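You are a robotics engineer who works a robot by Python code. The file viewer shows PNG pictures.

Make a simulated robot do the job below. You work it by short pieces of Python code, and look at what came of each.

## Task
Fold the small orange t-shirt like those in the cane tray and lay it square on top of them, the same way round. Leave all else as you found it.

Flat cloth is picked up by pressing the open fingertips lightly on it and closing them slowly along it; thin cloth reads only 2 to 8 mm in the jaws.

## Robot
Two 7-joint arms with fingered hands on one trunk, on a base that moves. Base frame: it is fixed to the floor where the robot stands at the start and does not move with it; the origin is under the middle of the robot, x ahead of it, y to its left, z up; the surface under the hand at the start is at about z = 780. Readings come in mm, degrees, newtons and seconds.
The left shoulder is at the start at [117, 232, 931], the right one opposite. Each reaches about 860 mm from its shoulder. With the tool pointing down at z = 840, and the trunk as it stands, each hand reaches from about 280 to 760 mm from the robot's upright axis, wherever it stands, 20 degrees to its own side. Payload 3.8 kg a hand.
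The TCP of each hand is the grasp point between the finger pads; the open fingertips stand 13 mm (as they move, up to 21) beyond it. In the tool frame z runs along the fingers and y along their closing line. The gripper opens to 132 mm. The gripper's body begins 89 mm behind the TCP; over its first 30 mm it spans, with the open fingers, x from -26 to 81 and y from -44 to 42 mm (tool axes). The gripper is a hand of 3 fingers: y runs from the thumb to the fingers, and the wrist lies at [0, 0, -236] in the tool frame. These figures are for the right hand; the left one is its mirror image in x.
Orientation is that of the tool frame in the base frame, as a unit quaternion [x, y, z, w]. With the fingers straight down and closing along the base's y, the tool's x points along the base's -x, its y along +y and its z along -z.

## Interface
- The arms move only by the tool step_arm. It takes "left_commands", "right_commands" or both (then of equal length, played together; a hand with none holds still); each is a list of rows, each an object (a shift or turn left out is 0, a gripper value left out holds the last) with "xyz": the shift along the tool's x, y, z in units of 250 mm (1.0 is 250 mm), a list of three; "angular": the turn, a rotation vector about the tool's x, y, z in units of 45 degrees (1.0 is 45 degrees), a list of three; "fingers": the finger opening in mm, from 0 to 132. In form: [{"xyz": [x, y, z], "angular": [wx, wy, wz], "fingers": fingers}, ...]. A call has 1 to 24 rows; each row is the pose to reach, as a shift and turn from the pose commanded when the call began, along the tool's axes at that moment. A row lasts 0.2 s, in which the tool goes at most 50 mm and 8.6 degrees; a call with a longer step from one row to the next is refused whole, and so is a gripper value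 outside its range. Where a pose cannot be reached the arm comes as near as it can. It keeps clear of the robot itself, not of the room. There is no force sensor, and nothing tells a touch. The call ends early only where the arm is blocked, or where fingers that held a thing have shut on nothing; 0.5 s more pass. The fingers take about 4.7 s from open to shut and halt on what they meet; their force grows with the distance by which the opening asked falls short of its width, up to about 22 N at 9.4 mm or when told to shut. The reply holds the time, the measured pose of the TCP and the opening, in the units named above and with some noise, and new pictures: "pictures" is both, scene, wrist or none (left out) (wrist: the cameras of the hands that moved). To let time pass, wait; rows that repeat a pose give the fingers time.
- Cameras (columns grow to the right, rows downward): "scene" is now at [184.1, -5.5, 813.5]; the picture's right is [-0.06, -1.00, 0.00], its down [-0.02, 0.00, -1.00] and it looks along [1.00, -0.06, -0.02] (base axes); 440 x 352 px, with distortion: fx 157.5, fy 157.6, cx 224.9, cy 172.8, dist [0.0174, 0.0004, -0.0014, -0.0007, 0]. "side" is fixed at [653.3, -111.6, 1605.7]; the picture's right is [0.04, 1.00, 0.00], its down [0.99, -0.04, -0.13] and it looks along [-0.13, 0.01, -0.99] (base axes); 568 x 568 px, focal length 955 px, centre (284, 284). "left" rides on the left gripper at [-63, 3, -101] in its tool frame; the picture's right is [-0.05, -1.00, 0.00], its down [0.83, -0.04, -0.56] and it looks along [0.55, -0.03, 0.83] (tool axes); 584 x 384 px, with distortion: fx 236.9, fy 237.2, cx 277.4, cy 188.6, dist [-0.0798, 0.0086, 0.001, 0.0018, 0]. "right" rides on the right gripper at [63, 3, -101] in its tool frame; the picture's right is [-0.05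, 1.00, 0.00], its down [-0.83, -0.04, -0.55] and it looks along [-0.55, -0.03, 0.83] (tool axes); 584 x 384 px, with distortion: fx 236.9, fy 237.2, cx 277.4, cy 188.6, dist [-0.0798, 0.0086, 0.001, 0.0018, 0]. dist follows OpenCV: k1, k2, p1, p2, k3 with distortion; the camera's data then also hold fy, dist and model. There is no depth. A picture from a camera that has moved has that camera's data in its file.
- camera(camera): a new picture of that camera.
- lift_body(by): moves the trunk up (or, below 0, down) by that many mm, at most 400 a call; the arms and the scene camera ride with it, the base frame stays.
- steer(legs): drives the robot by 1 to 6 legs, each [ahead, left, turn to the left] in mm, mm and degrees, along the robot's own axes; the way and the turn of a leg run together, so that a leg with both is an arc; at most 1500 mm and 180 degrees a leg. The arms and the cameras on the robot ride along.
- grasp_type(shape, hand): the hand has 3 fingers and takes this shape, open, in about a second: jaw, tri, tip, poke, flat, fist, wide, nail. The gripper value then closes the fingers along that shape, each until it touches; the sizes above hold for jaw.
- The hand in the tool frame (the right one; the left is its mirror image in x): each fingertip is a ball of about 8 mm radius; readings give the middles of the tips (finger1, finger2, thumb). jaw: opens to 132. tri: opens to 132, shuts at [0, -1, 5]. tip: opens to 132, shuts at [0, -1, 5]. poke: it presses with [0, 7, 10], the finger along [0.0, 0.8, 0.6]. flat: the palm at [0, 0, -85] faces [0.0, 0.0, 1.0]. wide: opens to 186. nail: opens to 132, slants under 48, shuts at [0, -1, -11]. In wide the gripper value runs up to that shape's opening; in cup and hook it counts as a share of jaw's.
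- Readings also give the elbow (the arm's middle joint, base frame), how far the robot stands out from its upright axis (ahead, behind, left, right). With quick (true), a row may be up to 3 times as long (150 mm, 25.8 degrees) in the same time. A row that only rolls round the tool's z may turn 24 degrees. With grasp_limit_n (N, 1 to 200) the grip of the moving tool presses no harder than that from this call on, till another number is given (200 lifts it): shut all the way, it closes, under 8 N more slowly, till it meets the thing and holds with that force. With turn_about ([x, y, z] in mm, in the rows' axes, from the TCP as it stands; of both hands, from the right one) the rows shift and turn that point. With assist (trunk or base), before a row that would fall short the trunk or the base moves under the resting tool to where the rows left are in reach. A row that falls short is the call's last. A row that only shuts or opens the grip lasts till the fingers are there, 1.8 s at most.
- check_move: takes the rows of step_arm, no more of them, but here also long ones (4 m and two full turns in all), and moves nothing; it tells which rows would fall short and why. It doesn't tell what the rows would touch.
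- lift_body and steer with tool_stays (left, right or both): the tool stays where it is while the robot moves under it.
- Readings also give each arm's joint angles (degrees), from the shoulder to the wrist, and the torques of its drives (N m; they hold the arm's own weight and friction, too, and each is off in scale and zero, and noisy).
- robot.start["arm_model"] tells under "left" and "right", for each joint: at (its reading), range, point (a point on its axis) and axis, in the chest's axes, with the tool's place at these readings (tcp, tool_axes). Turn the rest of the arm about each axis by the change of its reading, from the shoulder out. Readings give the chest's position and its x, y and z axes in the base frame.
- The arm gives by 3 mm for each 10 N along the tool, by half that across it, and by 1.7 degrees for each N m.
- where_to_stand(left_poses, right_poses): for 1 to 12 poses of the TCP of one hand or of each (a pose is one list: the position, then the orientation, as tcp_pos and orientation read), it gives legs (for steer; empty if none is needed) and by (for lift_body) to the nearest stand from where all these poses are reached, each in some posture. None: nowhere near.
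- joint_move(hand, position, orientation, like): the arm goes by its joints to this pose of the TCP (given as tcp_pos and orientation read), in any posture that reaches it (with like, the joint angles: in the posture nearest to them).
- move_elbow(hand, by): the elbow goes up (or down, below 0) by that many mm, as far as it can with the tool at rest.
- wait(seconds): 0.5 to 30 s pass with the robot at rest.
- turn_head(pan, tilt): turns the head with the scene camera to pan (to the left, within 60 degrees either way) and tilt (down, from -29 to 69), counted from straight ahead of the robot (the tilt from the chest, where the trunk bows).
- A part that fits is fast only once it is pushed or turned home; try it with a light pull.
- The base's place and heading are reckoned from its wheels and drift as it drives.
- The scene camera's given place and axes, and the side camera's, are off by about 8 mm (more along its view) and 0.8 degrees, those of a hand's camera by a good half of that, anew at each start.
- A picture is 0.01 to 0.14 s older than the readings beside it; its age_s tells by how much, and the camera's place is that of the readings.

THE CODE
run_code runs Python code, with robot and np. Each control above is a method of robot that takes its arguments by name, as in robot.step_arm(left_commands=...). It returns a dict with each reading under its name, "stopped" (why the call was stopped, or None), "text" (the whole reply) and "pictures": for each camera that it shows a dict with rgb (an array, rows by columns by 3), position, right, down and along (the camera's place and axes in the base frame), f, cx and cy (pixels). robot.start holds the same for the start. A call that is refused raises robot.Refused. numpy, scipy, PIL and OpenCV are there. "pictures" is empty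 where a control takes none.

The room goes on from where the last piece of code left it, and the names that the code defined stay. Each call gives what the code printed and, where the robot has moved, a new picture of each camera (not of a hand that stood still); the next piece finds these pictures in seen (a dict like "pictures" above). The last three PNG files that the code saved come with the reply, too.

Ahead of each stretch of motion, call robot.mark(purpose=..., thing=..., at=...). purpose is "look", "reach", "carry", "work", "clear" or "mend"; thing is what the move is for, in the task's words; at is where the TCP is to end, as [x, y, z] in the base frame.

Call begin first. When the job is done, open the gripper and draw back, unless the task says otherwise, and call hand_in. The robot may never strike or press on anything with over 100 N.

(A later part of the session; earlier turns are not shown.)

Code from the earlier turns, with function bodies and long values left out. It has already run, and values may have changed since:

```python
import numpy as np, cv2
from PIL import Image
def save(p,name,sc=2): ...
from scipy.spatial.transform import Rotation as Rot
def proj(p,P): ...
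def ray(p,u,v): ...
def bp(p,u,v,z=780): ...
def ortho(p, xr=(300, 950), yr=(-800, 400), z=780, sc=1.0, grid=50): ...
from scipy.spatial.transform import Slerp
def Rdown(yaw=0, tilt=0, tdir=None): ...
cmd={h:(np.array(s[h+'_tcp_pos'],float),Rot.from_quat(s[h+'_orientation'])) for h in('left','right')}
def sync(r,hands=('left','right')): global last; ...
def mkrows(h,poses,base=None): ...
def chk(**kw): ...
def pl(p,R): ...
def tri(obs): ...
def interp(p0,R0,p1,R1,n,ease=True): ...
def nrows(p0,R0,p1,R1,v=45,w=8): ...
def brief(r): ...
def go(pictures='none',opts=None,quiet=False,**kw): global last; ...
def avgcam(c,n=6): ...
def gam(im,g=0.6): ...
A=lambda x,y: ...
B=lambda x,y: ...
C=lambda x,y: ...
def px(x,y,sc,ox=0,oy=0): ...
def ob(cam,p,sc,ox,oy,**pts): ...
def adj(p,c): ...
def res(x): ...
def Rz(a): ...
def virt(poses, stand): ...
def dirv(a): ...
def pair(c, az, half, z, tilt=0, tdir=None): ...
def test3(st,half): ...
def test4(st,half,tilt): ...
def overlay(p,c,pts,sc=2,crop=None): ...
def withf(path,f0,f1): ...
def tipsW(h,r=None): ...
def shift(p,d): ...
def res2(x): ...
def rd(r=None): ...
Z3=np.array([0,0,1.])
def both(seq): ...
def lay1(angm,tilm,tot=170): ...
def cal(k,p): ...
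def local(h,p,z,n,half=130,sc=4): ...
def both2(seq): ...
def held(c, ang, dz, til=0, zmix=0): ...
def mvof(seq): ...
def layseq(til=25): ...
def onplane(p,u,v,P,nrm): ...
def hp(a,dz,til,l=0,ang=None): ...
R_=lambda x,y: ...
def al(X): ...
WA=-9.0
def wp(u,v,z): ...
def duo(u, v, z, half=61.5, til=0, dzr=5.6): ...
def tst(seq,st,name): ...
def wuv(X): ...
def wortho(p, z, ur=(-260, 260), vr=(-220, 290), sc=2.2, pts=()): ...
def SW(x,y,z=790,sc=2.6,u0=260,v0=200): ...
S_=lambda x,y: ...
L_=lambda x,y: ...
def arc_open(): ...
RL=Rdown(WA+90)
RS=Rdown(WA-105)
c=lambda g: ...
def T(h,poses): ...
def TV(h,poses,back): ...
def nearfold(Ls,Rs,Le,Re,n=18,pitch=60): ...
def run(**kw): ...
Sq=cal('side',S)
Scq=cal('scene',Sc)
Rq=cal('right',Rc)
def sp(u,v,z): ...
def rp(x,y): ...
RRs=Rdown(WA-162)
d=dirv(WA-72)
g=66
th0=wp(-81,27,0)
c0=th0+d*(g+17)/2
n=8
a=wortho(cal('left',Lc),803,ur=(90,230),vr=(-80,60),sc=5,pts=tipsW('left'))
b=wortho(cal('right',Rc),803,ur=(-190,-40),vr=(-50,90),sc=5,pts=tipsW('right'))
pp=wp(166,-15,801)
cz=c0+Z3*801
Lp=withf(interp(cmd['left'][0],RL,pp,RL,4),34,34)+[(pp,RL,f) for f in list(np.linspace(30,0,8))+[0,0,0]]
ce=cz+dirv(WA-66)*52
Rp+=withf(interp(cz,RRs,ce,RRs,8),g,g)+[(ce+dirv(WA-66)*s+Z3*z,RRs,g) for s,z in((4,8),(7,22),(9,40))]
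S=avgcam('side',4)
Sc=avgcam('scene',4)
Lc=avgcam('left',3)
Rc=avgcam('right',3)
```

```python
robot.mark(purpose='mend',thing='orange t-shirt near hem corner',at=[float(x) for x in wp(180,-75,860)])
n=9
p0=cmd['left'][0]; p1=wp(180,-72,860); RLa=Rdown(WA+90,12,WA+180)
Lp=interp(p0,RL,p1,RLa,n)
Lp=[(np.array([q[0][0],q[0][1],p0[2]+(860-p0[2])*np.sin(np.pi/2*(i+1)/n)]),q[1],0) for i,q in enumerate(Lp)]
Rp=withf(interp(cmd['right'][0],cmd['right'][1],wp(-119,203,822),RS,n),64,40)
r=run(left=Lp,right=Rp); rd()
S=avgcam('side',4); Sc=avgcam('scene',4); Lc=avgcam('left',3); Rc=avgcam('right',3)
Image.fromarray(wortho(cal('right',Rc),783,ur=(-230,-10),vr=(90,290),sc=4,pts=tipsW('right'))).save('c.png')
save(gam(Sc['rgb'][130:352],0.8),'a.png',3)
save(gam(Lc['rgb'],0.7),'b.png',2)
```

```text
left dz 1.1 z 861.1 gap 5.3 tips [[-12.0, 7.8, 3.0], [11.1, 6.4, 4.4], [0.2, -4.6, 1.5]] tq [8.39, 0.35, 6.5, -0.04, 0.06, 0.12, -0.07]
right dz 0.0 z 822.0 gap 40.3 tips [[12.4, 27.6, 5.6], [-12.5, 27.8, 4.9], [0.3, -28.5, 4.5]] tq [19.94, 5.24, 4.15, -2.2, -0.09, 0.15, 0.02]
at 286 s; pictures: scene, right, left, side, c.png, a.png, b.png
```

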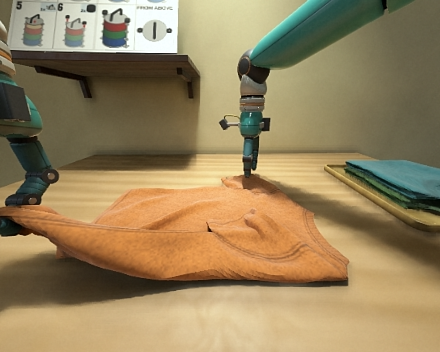

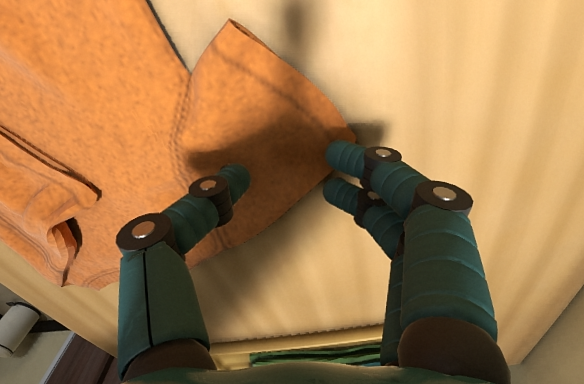

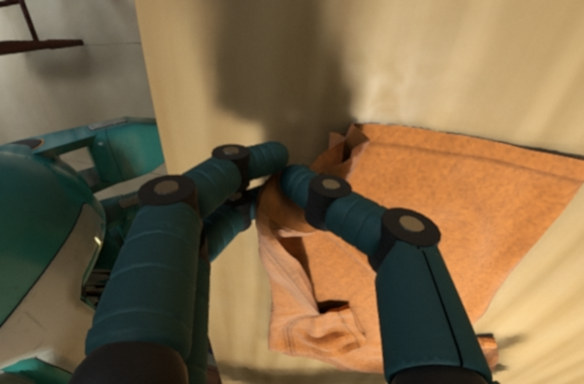

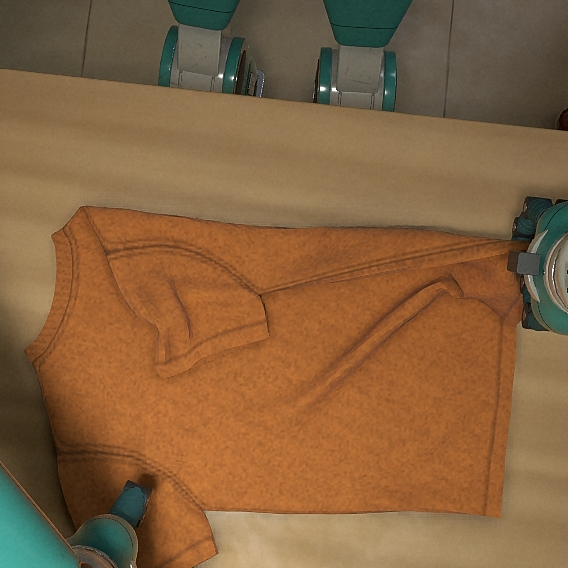

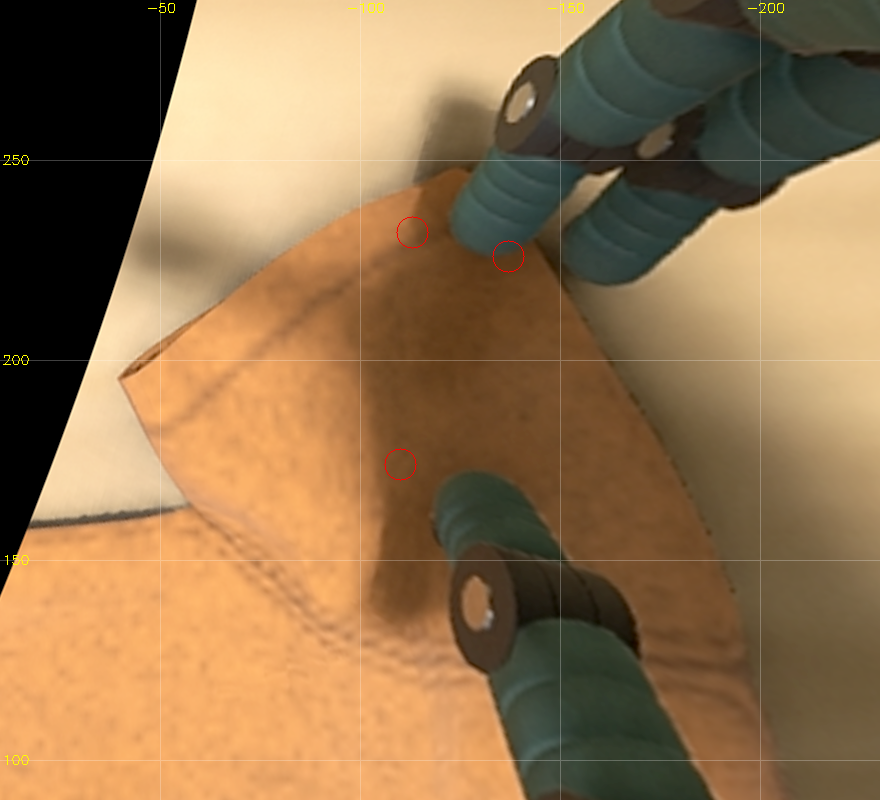

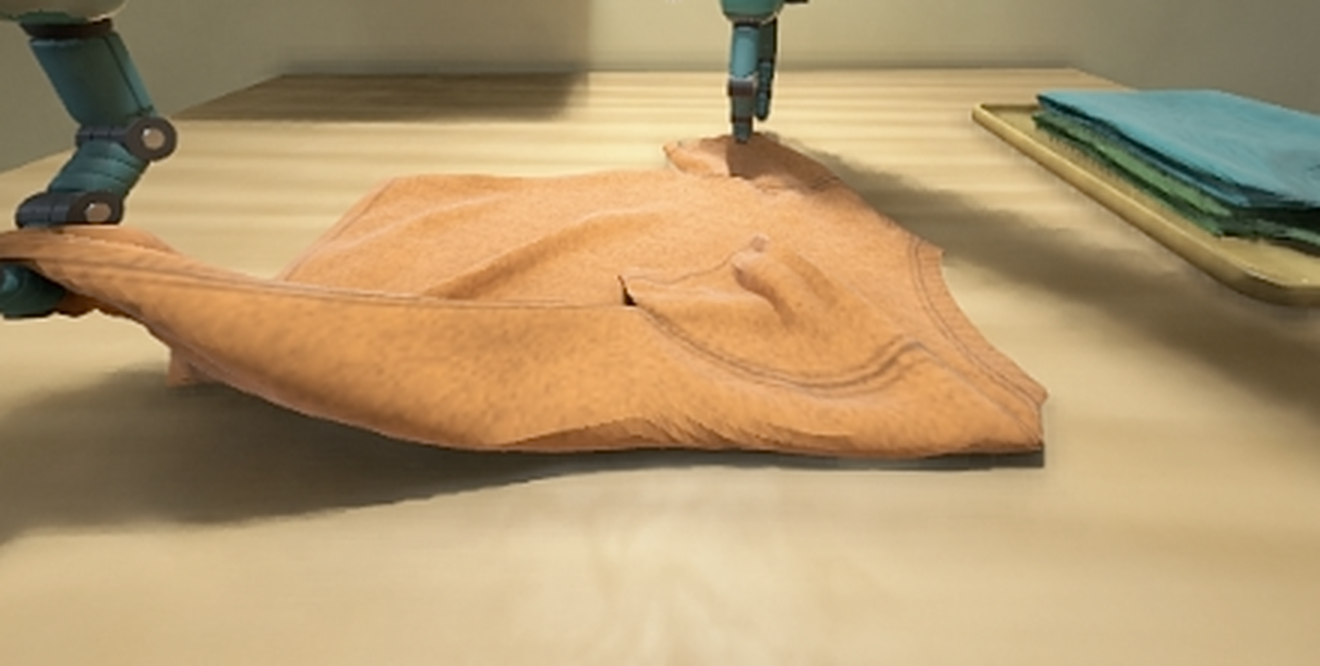

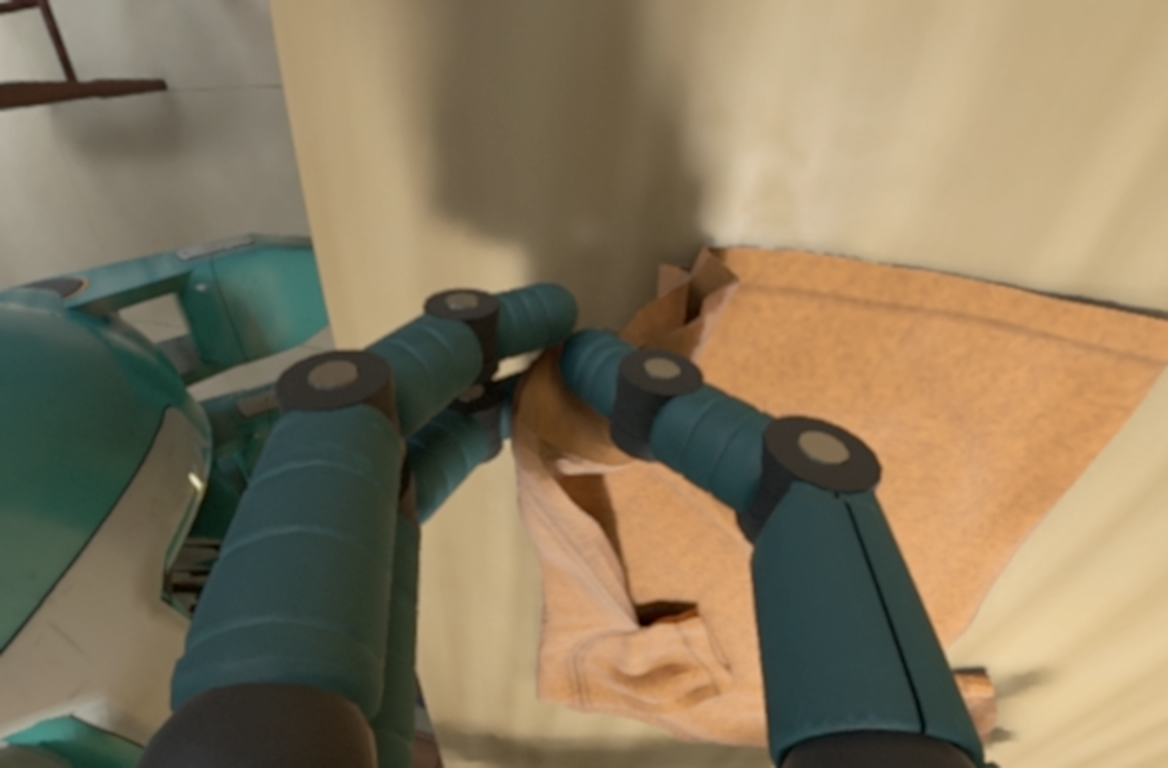

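```python
Lp=withf(interp(cmd['left'][0],RLa,wp(156,-132,822),Rdown(WA+105,18,WA+180),7),0,0)
r=run(left=Lp); rd()
S=avgcam('side',4); Sc=avgcam('scene',4); Lc=avgcam('left',3)
Image.fromarray(wortho(cal('side',S),786,ur=(-290,240),vr=(-180,230),sc=2.4)).save('c.png')
save(gam(Sc['rgb'][130:352],0.8),'a.png',3)
save(gam(Lc['rgb'],0.7),'b.png',2)
```

```text
left dz 1.2 z 823.2 gap 5.3 tips [[-12.0, 7.8, 3.0], [11.1, 6.4, 4.4], [0.2, -4.6, 1.5]] tq [7.92, 1.83, 6.38, 0.98, 0.11, 0.09, -0.11]
right dz -0.1 z 821.9 gap 40.3 tips [[12.4, 27.6, 5.6], [-12.5, 27.8, 4.9], [0.3, -28.5, 4.5]] tq [19.49, 4.84, 4.48, -2.4, 0.0, 0.05, -0.04]
at 288 s; pictures: scene, left, side, c.png, a.png, b.png
```

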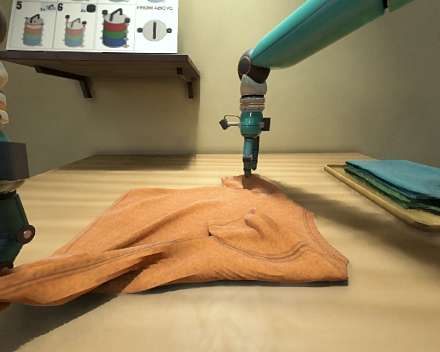

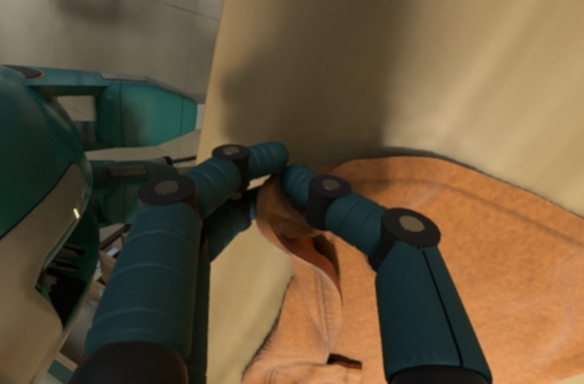

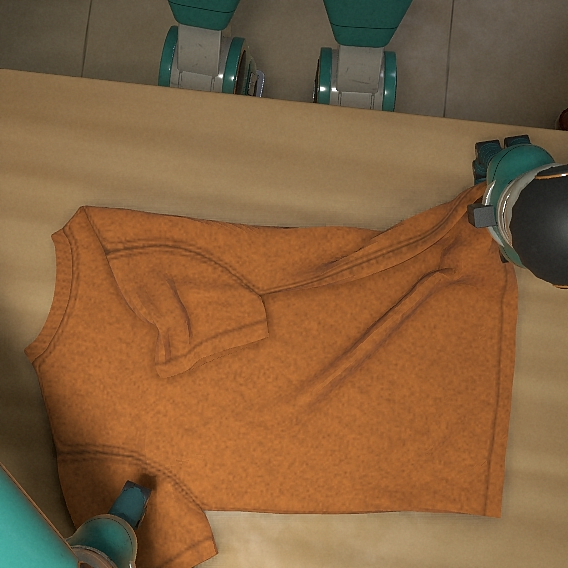

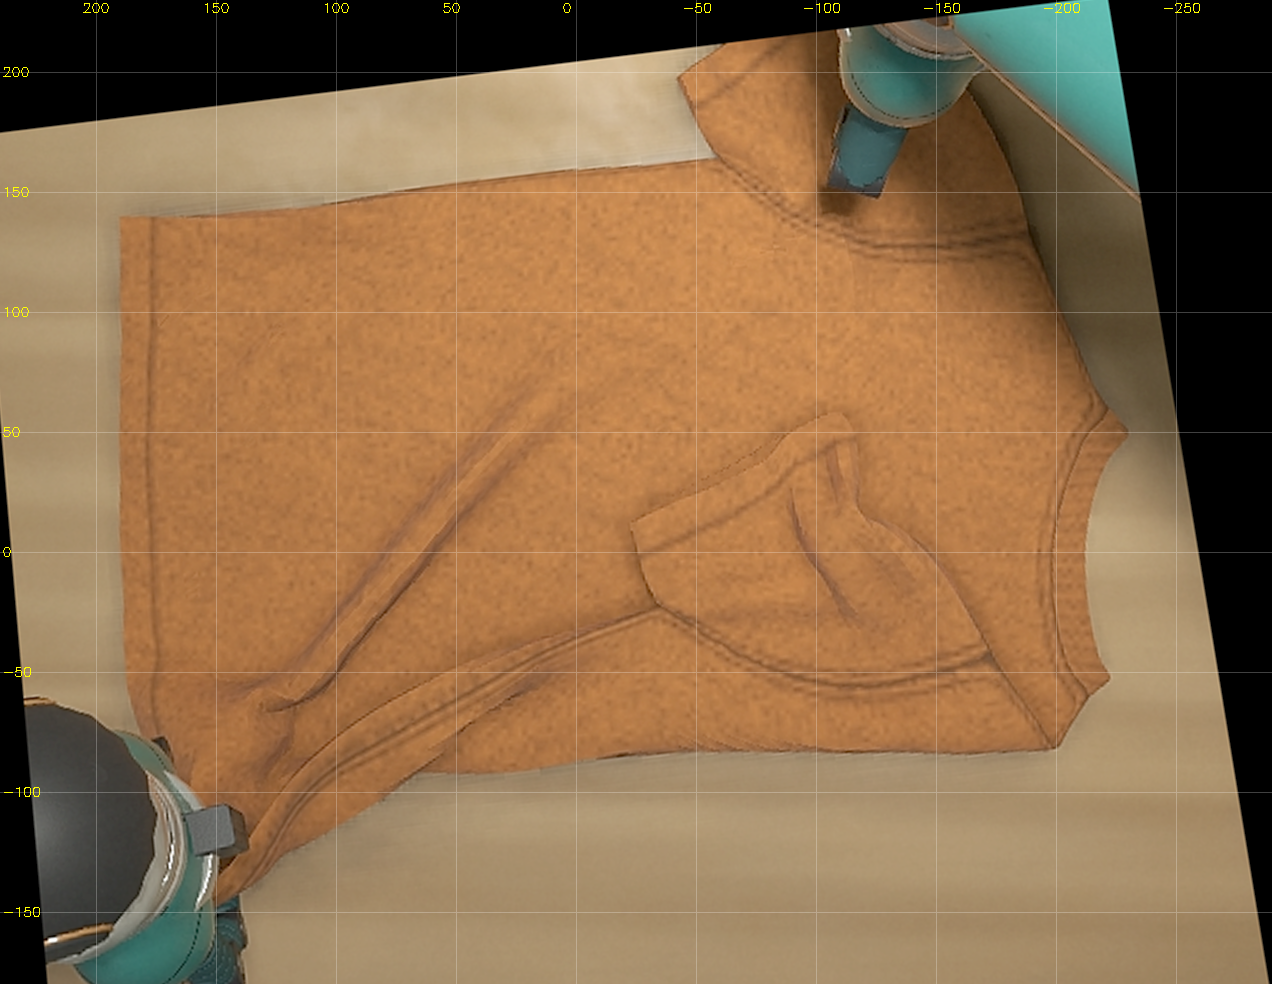

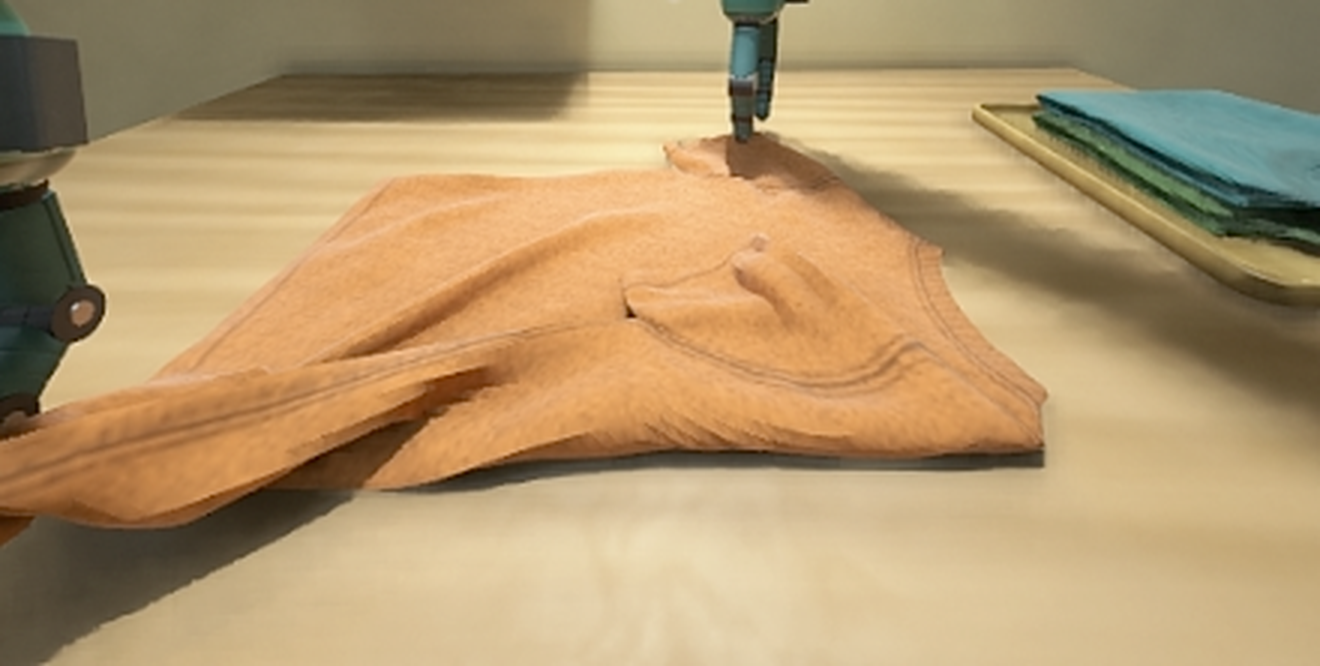

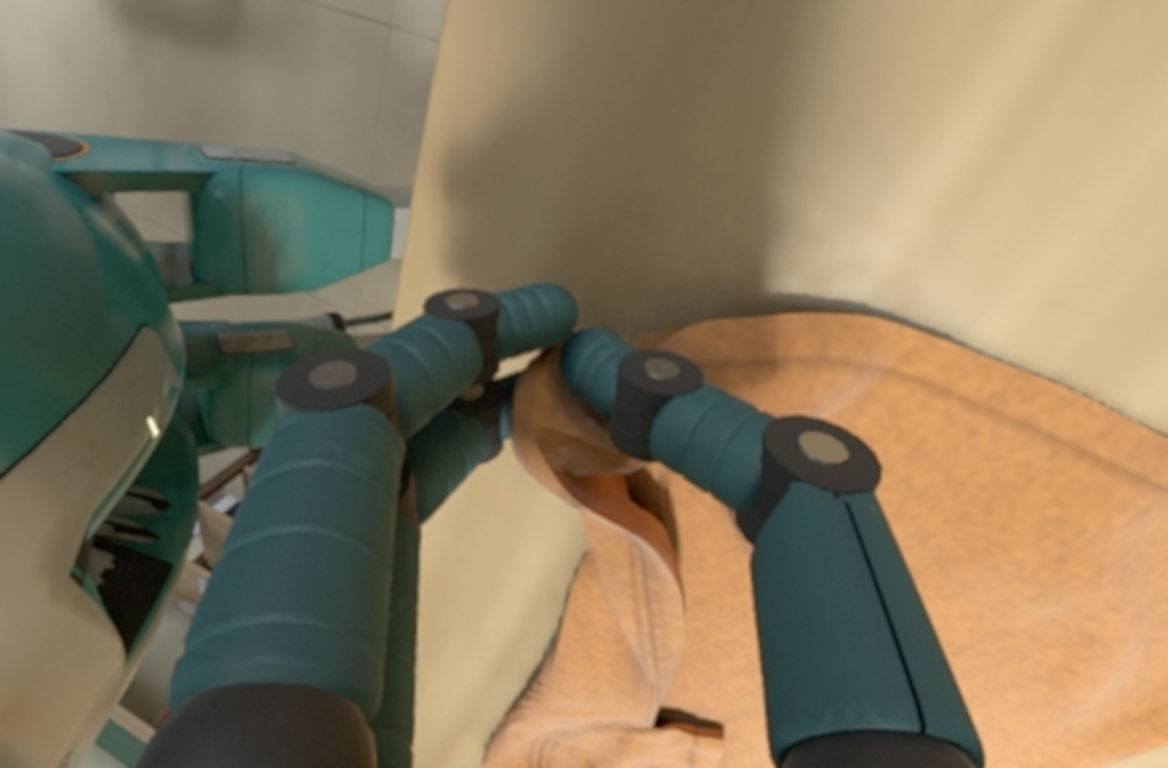

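```python
robot.mark(purpose='work',thing='orange t-shirt near hem corner',at=[float(x) for x in wp(168,-36,805)])
n=10
p0,R0=cmd['left']; p1=wp(168,-37,805); RLb=Rdown(WA+86,22,WA+180)
sl=Slerp([0,1],Rot.concatenate([R0,RLb])); Lp=[]
for i in range(1,n+1):
    t=i/n; e=0.6*t+0.4*(3*t*t-2*t**3); c=0.5*e+0.5*(1-np.cos(np.pi*e))/2
    Lp.append((p0*(1-c)+p1*c+Z3*24*np.sin(np.pi*e),sl(e),0))
r=run(left=Lp); rd()
S=avgcam('side',4); Sc=avgcam('scene',4); Lc=avgcam('left',3)
Image.fromarray(wortho(cal('side',S),786,ur=(-290,240),vr=(-180,230),sc=2.4)).save('c.png')
save(gam(Sc['rgb'][130:352],0.8),'a.png',3)
save(gam(Lc['rgb'],0.7),'b.png',2)
```

```text
left dz 0.8 z 805.8 gap 5.3 tips [[-12.0, 7.8, 3.0], [11.1, 6.4, 4.4], [0.2, -4.6, 1.5]] tq [10.71, 2.12, 6.96, -0.26, 0.1, 0.37, -0.08]
right dz -0.1 z 821.9 gap 40.3 tips [[12.4, 27.6, 5.6], [-12.5, 27.8, 4.9], [0.3, -28.5, 4.5]] tq [19.06, 4.24, 4.5, -2.6, 0.02, 0.05, -0.03]
at 293 s; pictures: scene, left, side, c.png, a.png, b.png
```

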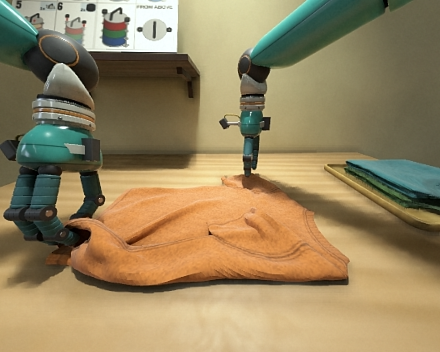

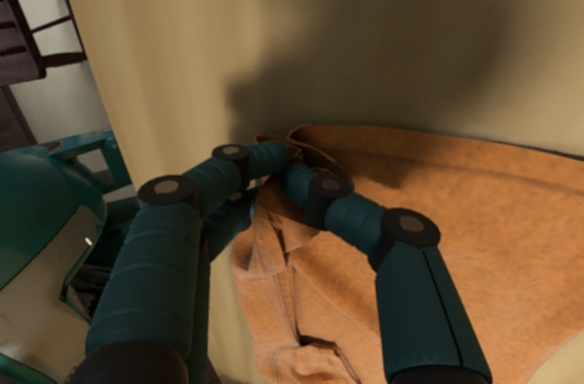

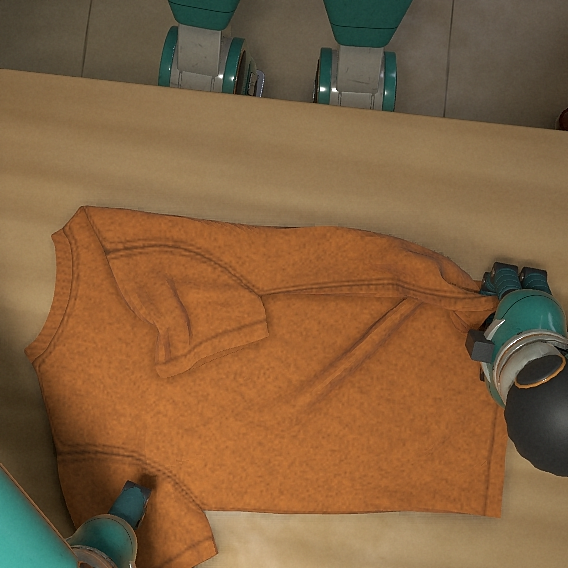

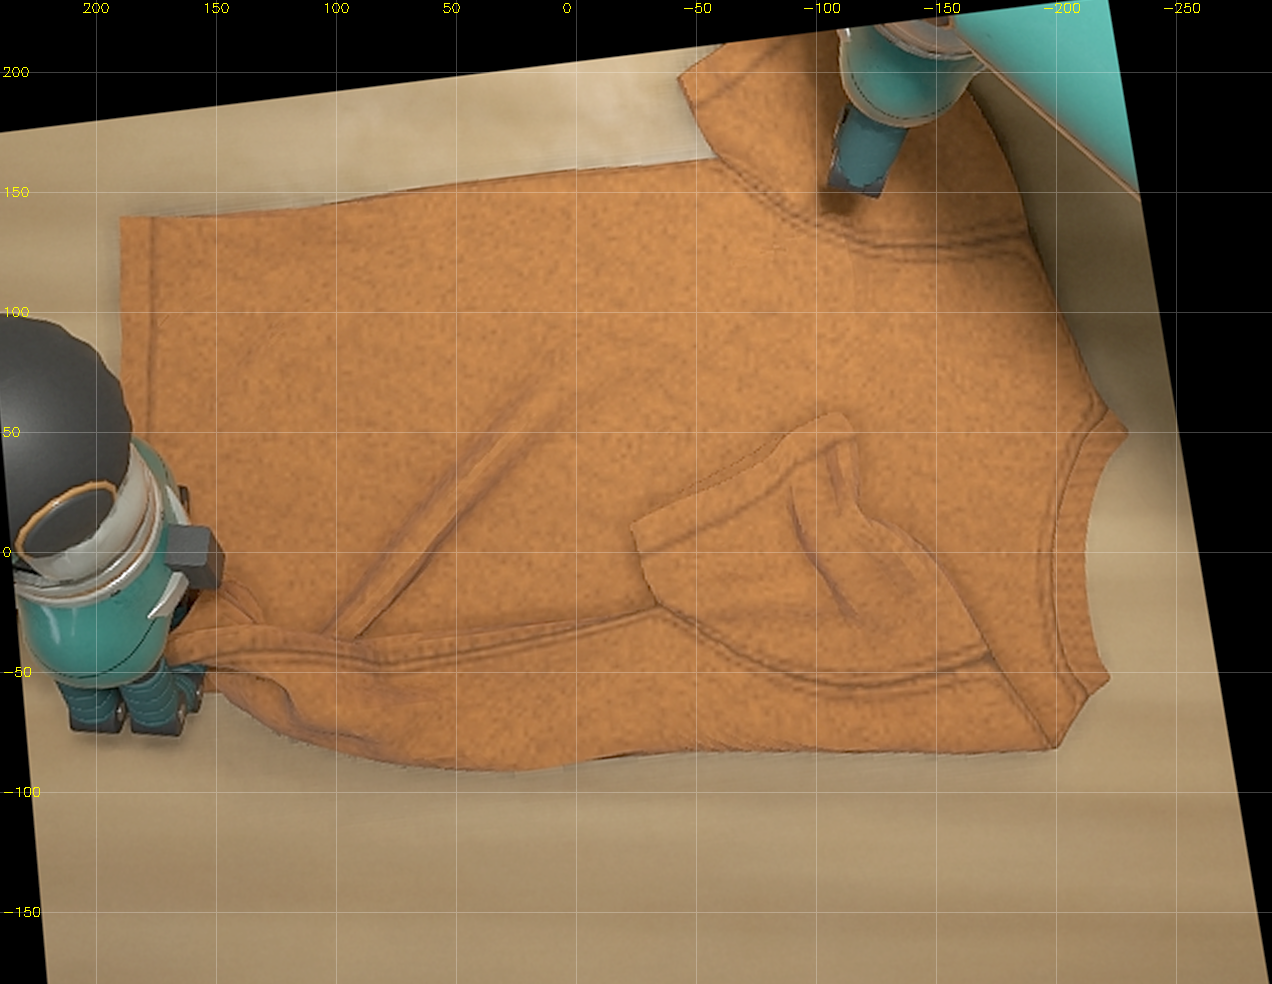

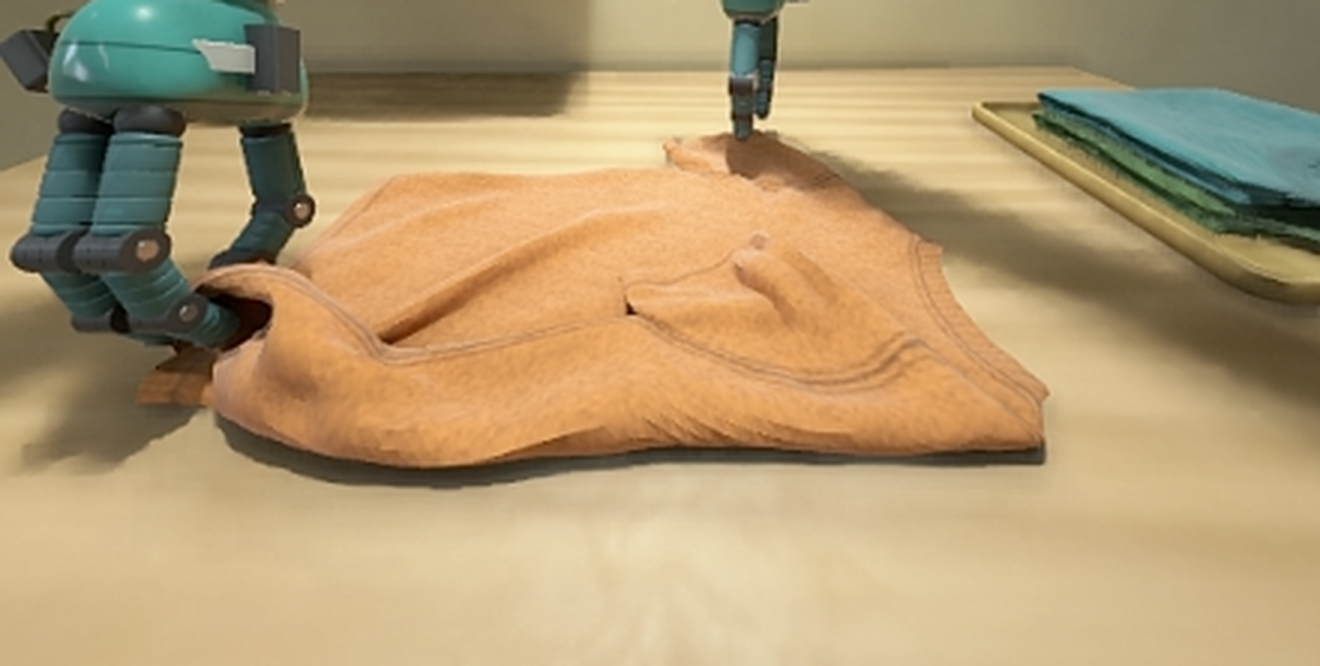

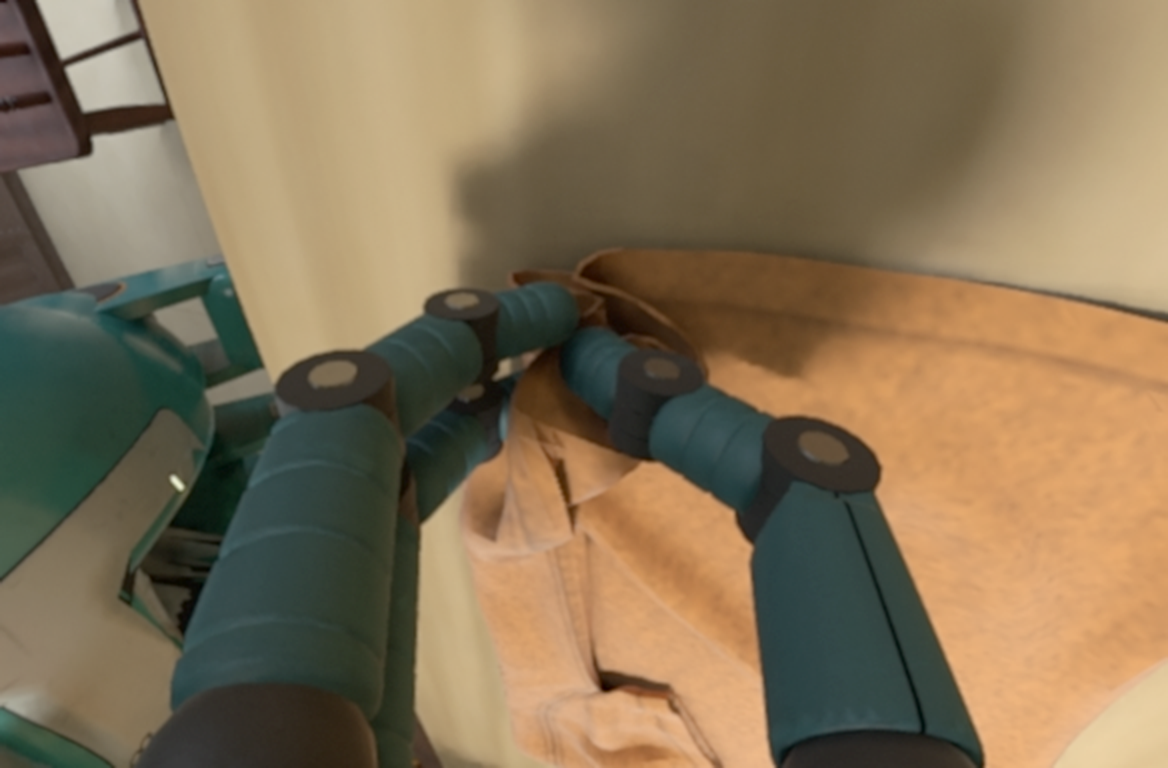

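```python
for pit in (60,68,75):
    RLc=Rdown(WA+90,pit,WA+180)
    a=interp(cmd['left'][0],cmd['left'][1],wp(170,-85,848),RLc,7)
    b=interp(wp(170,-85,848),RLc,wp(178,-36,840),RLc,4)
    c=interp(wp(178,-36,840),RLc,wp(182,0,858),Rdown(WA+90,pit-15,WA+180),4)
    print(pit,chk(left=a+b+c).split('\n')[0])
```

```text
60 every row is in reach
68 every row is in reach
75 left hand would fall short: row 11 (row 11: joint 3, 6 at its end (1 is at the shoulder); short by 5.0 mm and 0.0 degrees; another posture of the arm reaches the last pose; with assist the robot looks for a place from which the rows are in reach)
at 297 s; pictures: scene, side
```

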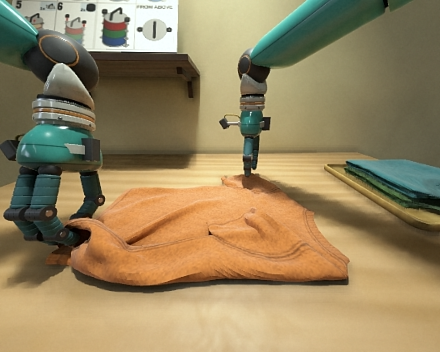

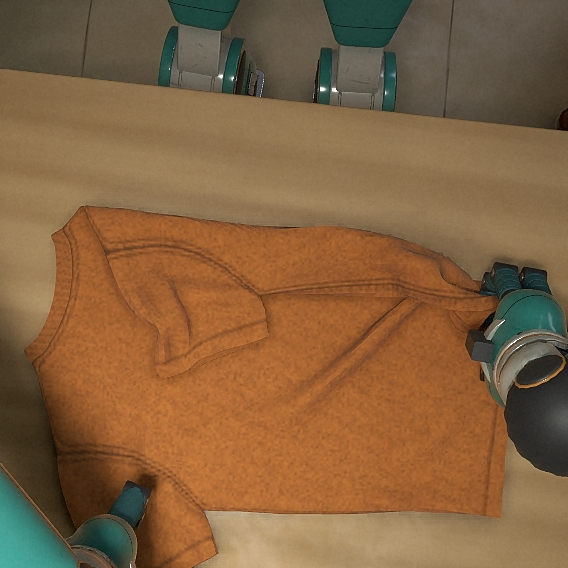

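```python
RLc=Rdown(WA+90,68,WA+180)
a=interp(cmd['left'][0],cmd['left'][1],wp(172,-90,850),RLc,8,ease=False)
a=[(np.array([q[0][0],q[0][1],805+45*np.sin(np.pi/2*(i+1)/8)]),q[1],0) for i,q in enumerate(a)]
r=run(left=a); rd()
S=avgcam('side',4); Sc=avgcam('scene',4); Lc=avgcam('left',3)
save(gam(Sc['rgb'][130:352],0.8),'a.png',3)
save(gam(Lc['rgb'],0.7),'b.png',2)
```

```text
left dz 1.3 z 851.3 gap 5.3 tips [[-11.8, 8.2, 3.8], [11.1, 6.4, 4.4], [0.2, -4.6, 1.5]] tq [11.67, 4.38, 5.97, -0.62, 0.46, 1.02, -0.06]
right dz -0.4 z 821.6 gap 40.3 tips [[12.4, 27.6, 5.6], [-12.5, 27.8, 4.9], [0.3, -28.5, 4.5]] tq [19.86, 5.12, 4.57, -2.24, 0.02, 0.05, -0.04]
at 302 s; pictures: scene, left, side, a.png, b.png
```

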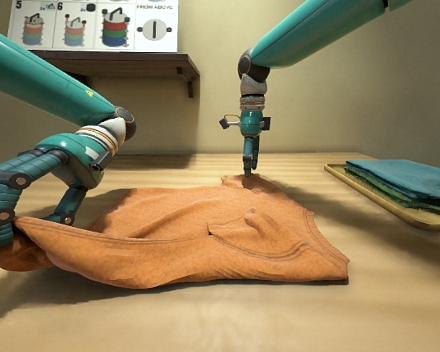

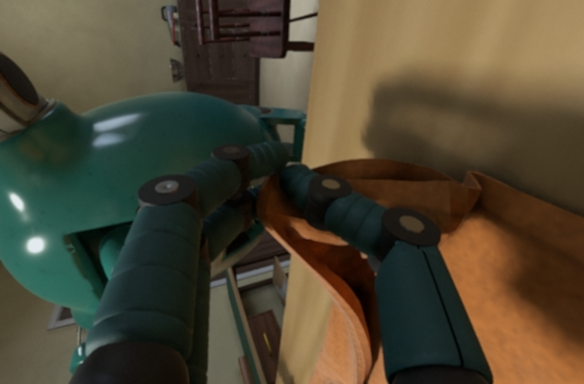

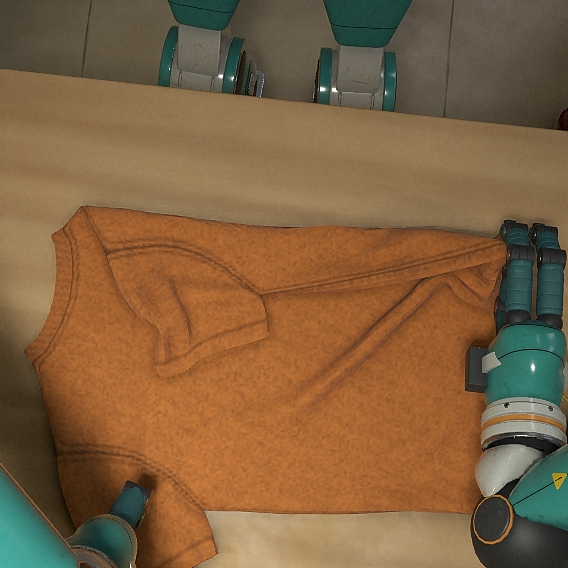

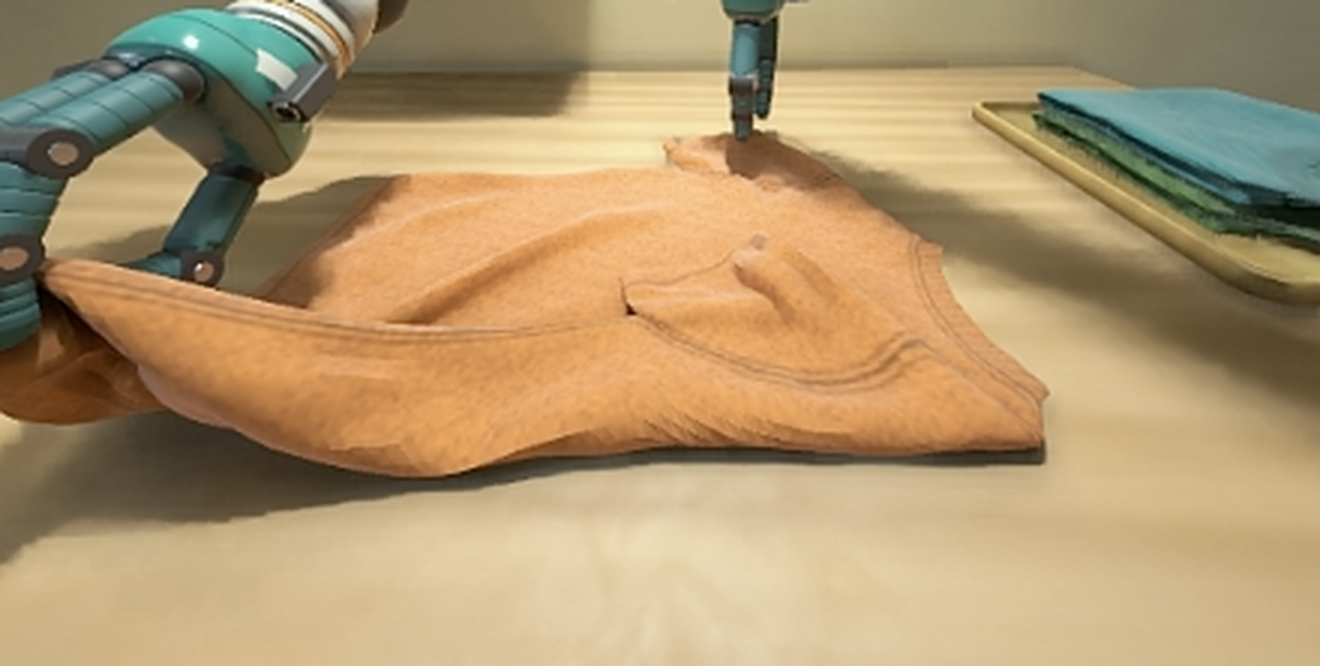

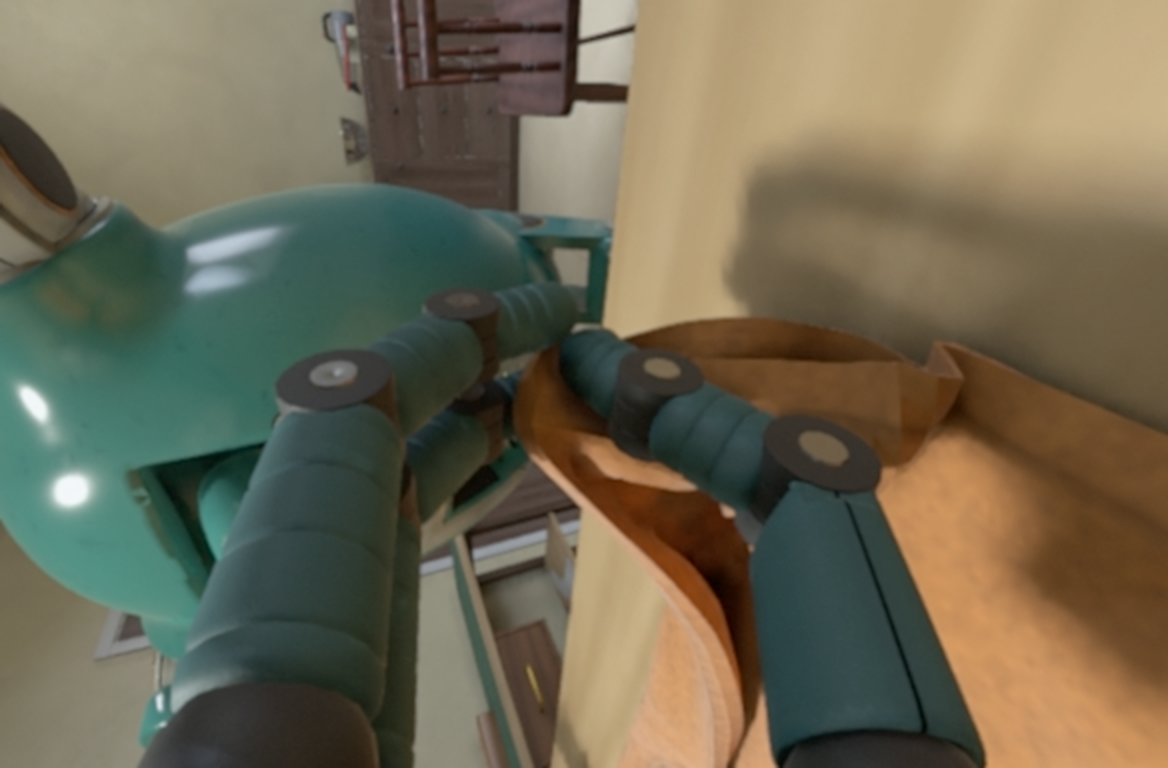

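```python
p0=cmd['left'][0]
b=[(wp(174,-84,843),RLc,0),(wp(176,-72,839),RLc,0),(wp(178,-58,837),RLc,0),(wp(179,-46,835),RLc,0),(wp(180,-38,834),RLc,0)]
r=run(left=b); rd()
S=avgcam('side',4); Sc=avgcam('scene',4); Lc=avgcam('left',3)
save(gam(Sc['rgb'][130:352],0.8),'a.png',3)
save(gam(Lc['rgb'],0.7),'b.png',2)
```

```text
left dz 0.8 z 834.8 gap 5.3 tips [[-11.8, 8.2, 3.8], [11.1, 6.4, 4.4], [0.2, -4.6, 1.5]] tq [13.26, 4.3, 4.72, -0.75, 0.2, 0.94, -0.01]
right dz -0.4 z 821.6 gap 40.3 tips [[12.4, 27.6, 5.6], [-12.5, 27.8, 4.9], [0.3, -28.5, 4.5]] tq [19.78, 5.15, 4.57, -2.41, 0.02, 0.05, -0.04]
at 305 s; pictures: scene, left, side, a.png, b.png
```

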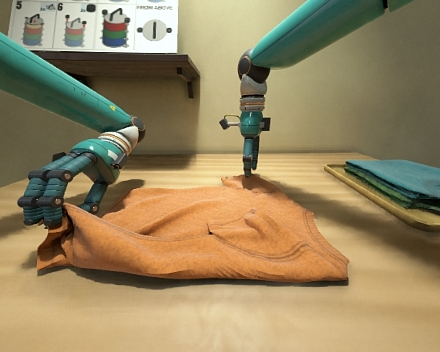

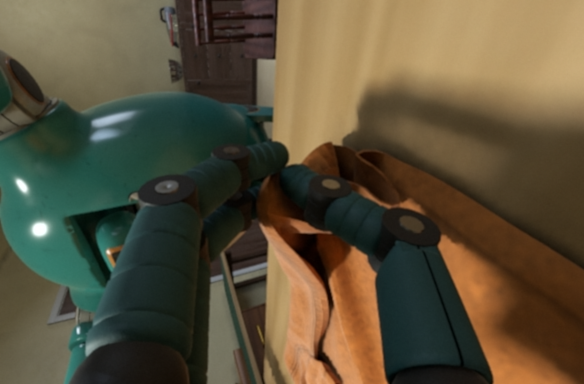

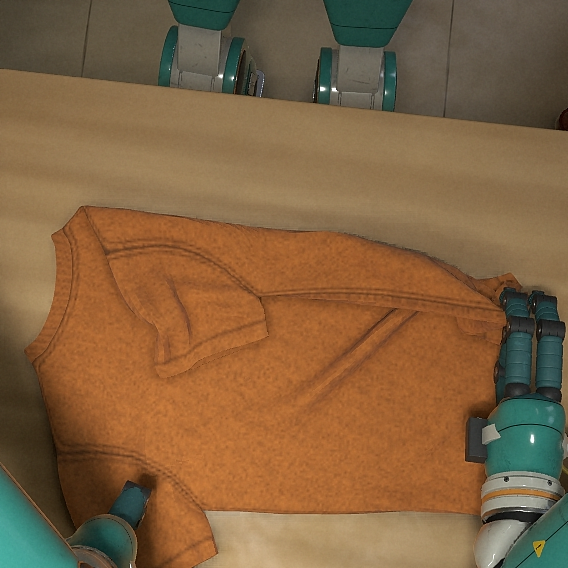

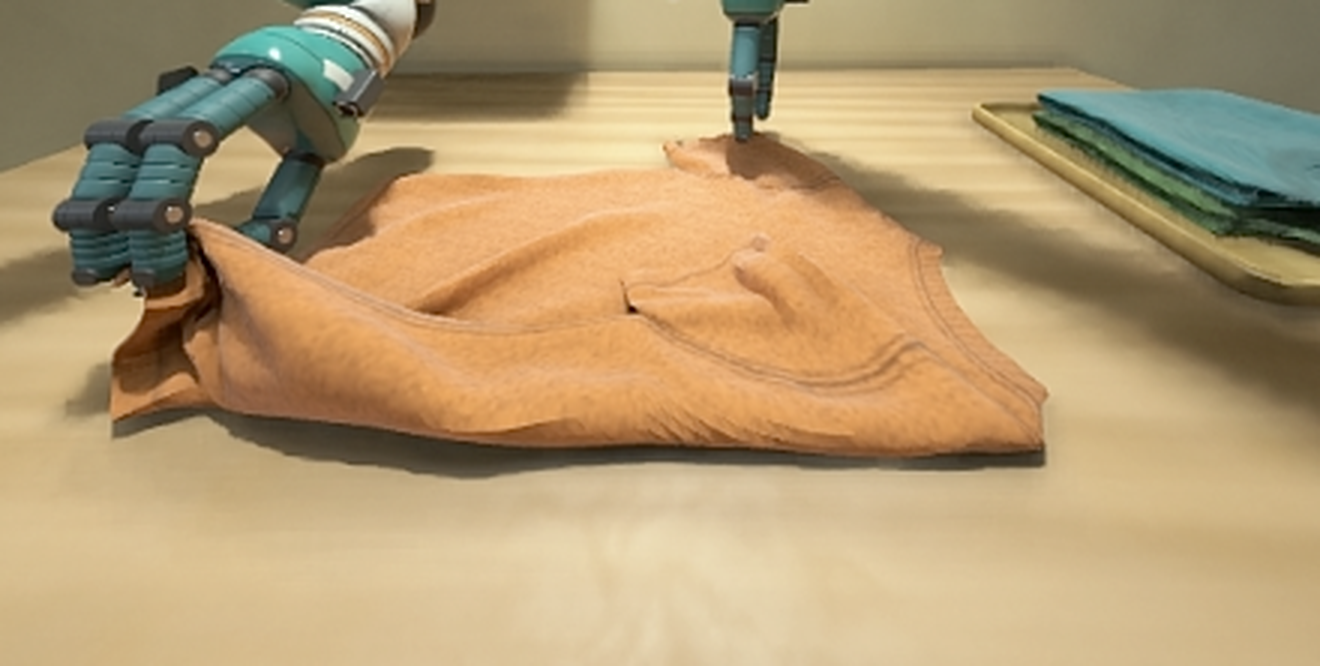

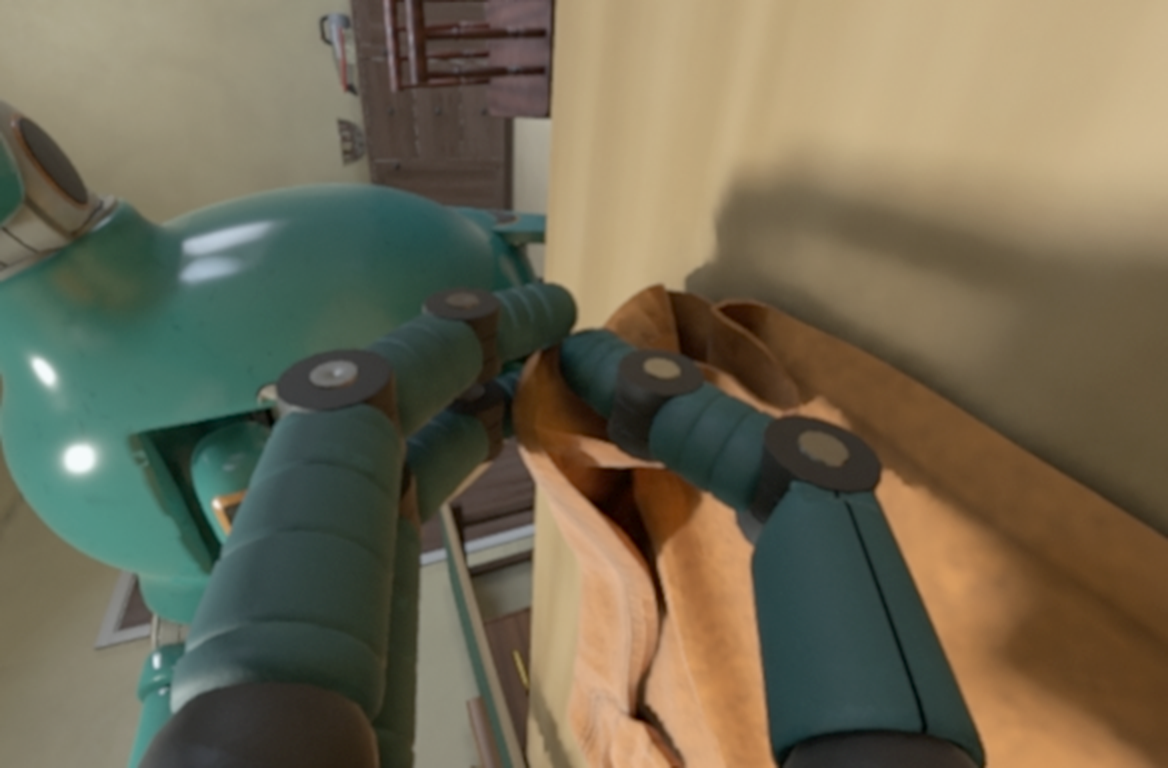

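```python
RLd=Rdown(WA+90,63,WA+180)
Lp=withf(interp(cmd['left'][0],RLc,wp(182,-22,829),RLd,3),0,0)
Lp+=[(wp(182,-22+1.5*i,829+0.8*i),RLd,8+4*i) for i in range(1,7)]
Lp+=withf(interp(Lp[-1][0],RLd,wp(186,40,852),Rdown(WA+90,35,WA+180),7),34,38)
robot.mark(purpose='clear',thing='orange t-shirt near hem corner',at=[float(x) for x in wp(186,40,852)])
r=run(left=Lp); rd()
S=avgcam('side',4); Sc=avgcam('scene',4); Lc=avgcam('left',3)
Image.fromarray(wortho(cal('side',S),786,ur=(-290,240),vr=(-180,230),sc=2.4)).save('c.png')
save(gam(Sc['rgb'][130:352],0.8),'a.png',3)
save(gam(Lc['rgb'],0.7),'b.png',2)
```

```text
left dz 1.0 z 853.0 gap 36.7 tips [[-11.9, 26.5, 5.4], [12.3, 27.2, 5.3], [-0.1, -27.5, 4.4]] tq [12.49, 3.61, 6.38, -1.34, 0.02, 0.5, 0.03]
right dz -0.2 z 821.8 gap 40.3 tips [[12.4, 27.6, 5.6], [-12.5, 27.8, 4.9], [0.3, -28.5, 4.5]] tq [19.09, 4.31, 4.35, -2.58, 0.01, 0.08, -0.04]
at 309 s; pictures: scene, left, side, c.png, a.png, b.png
```

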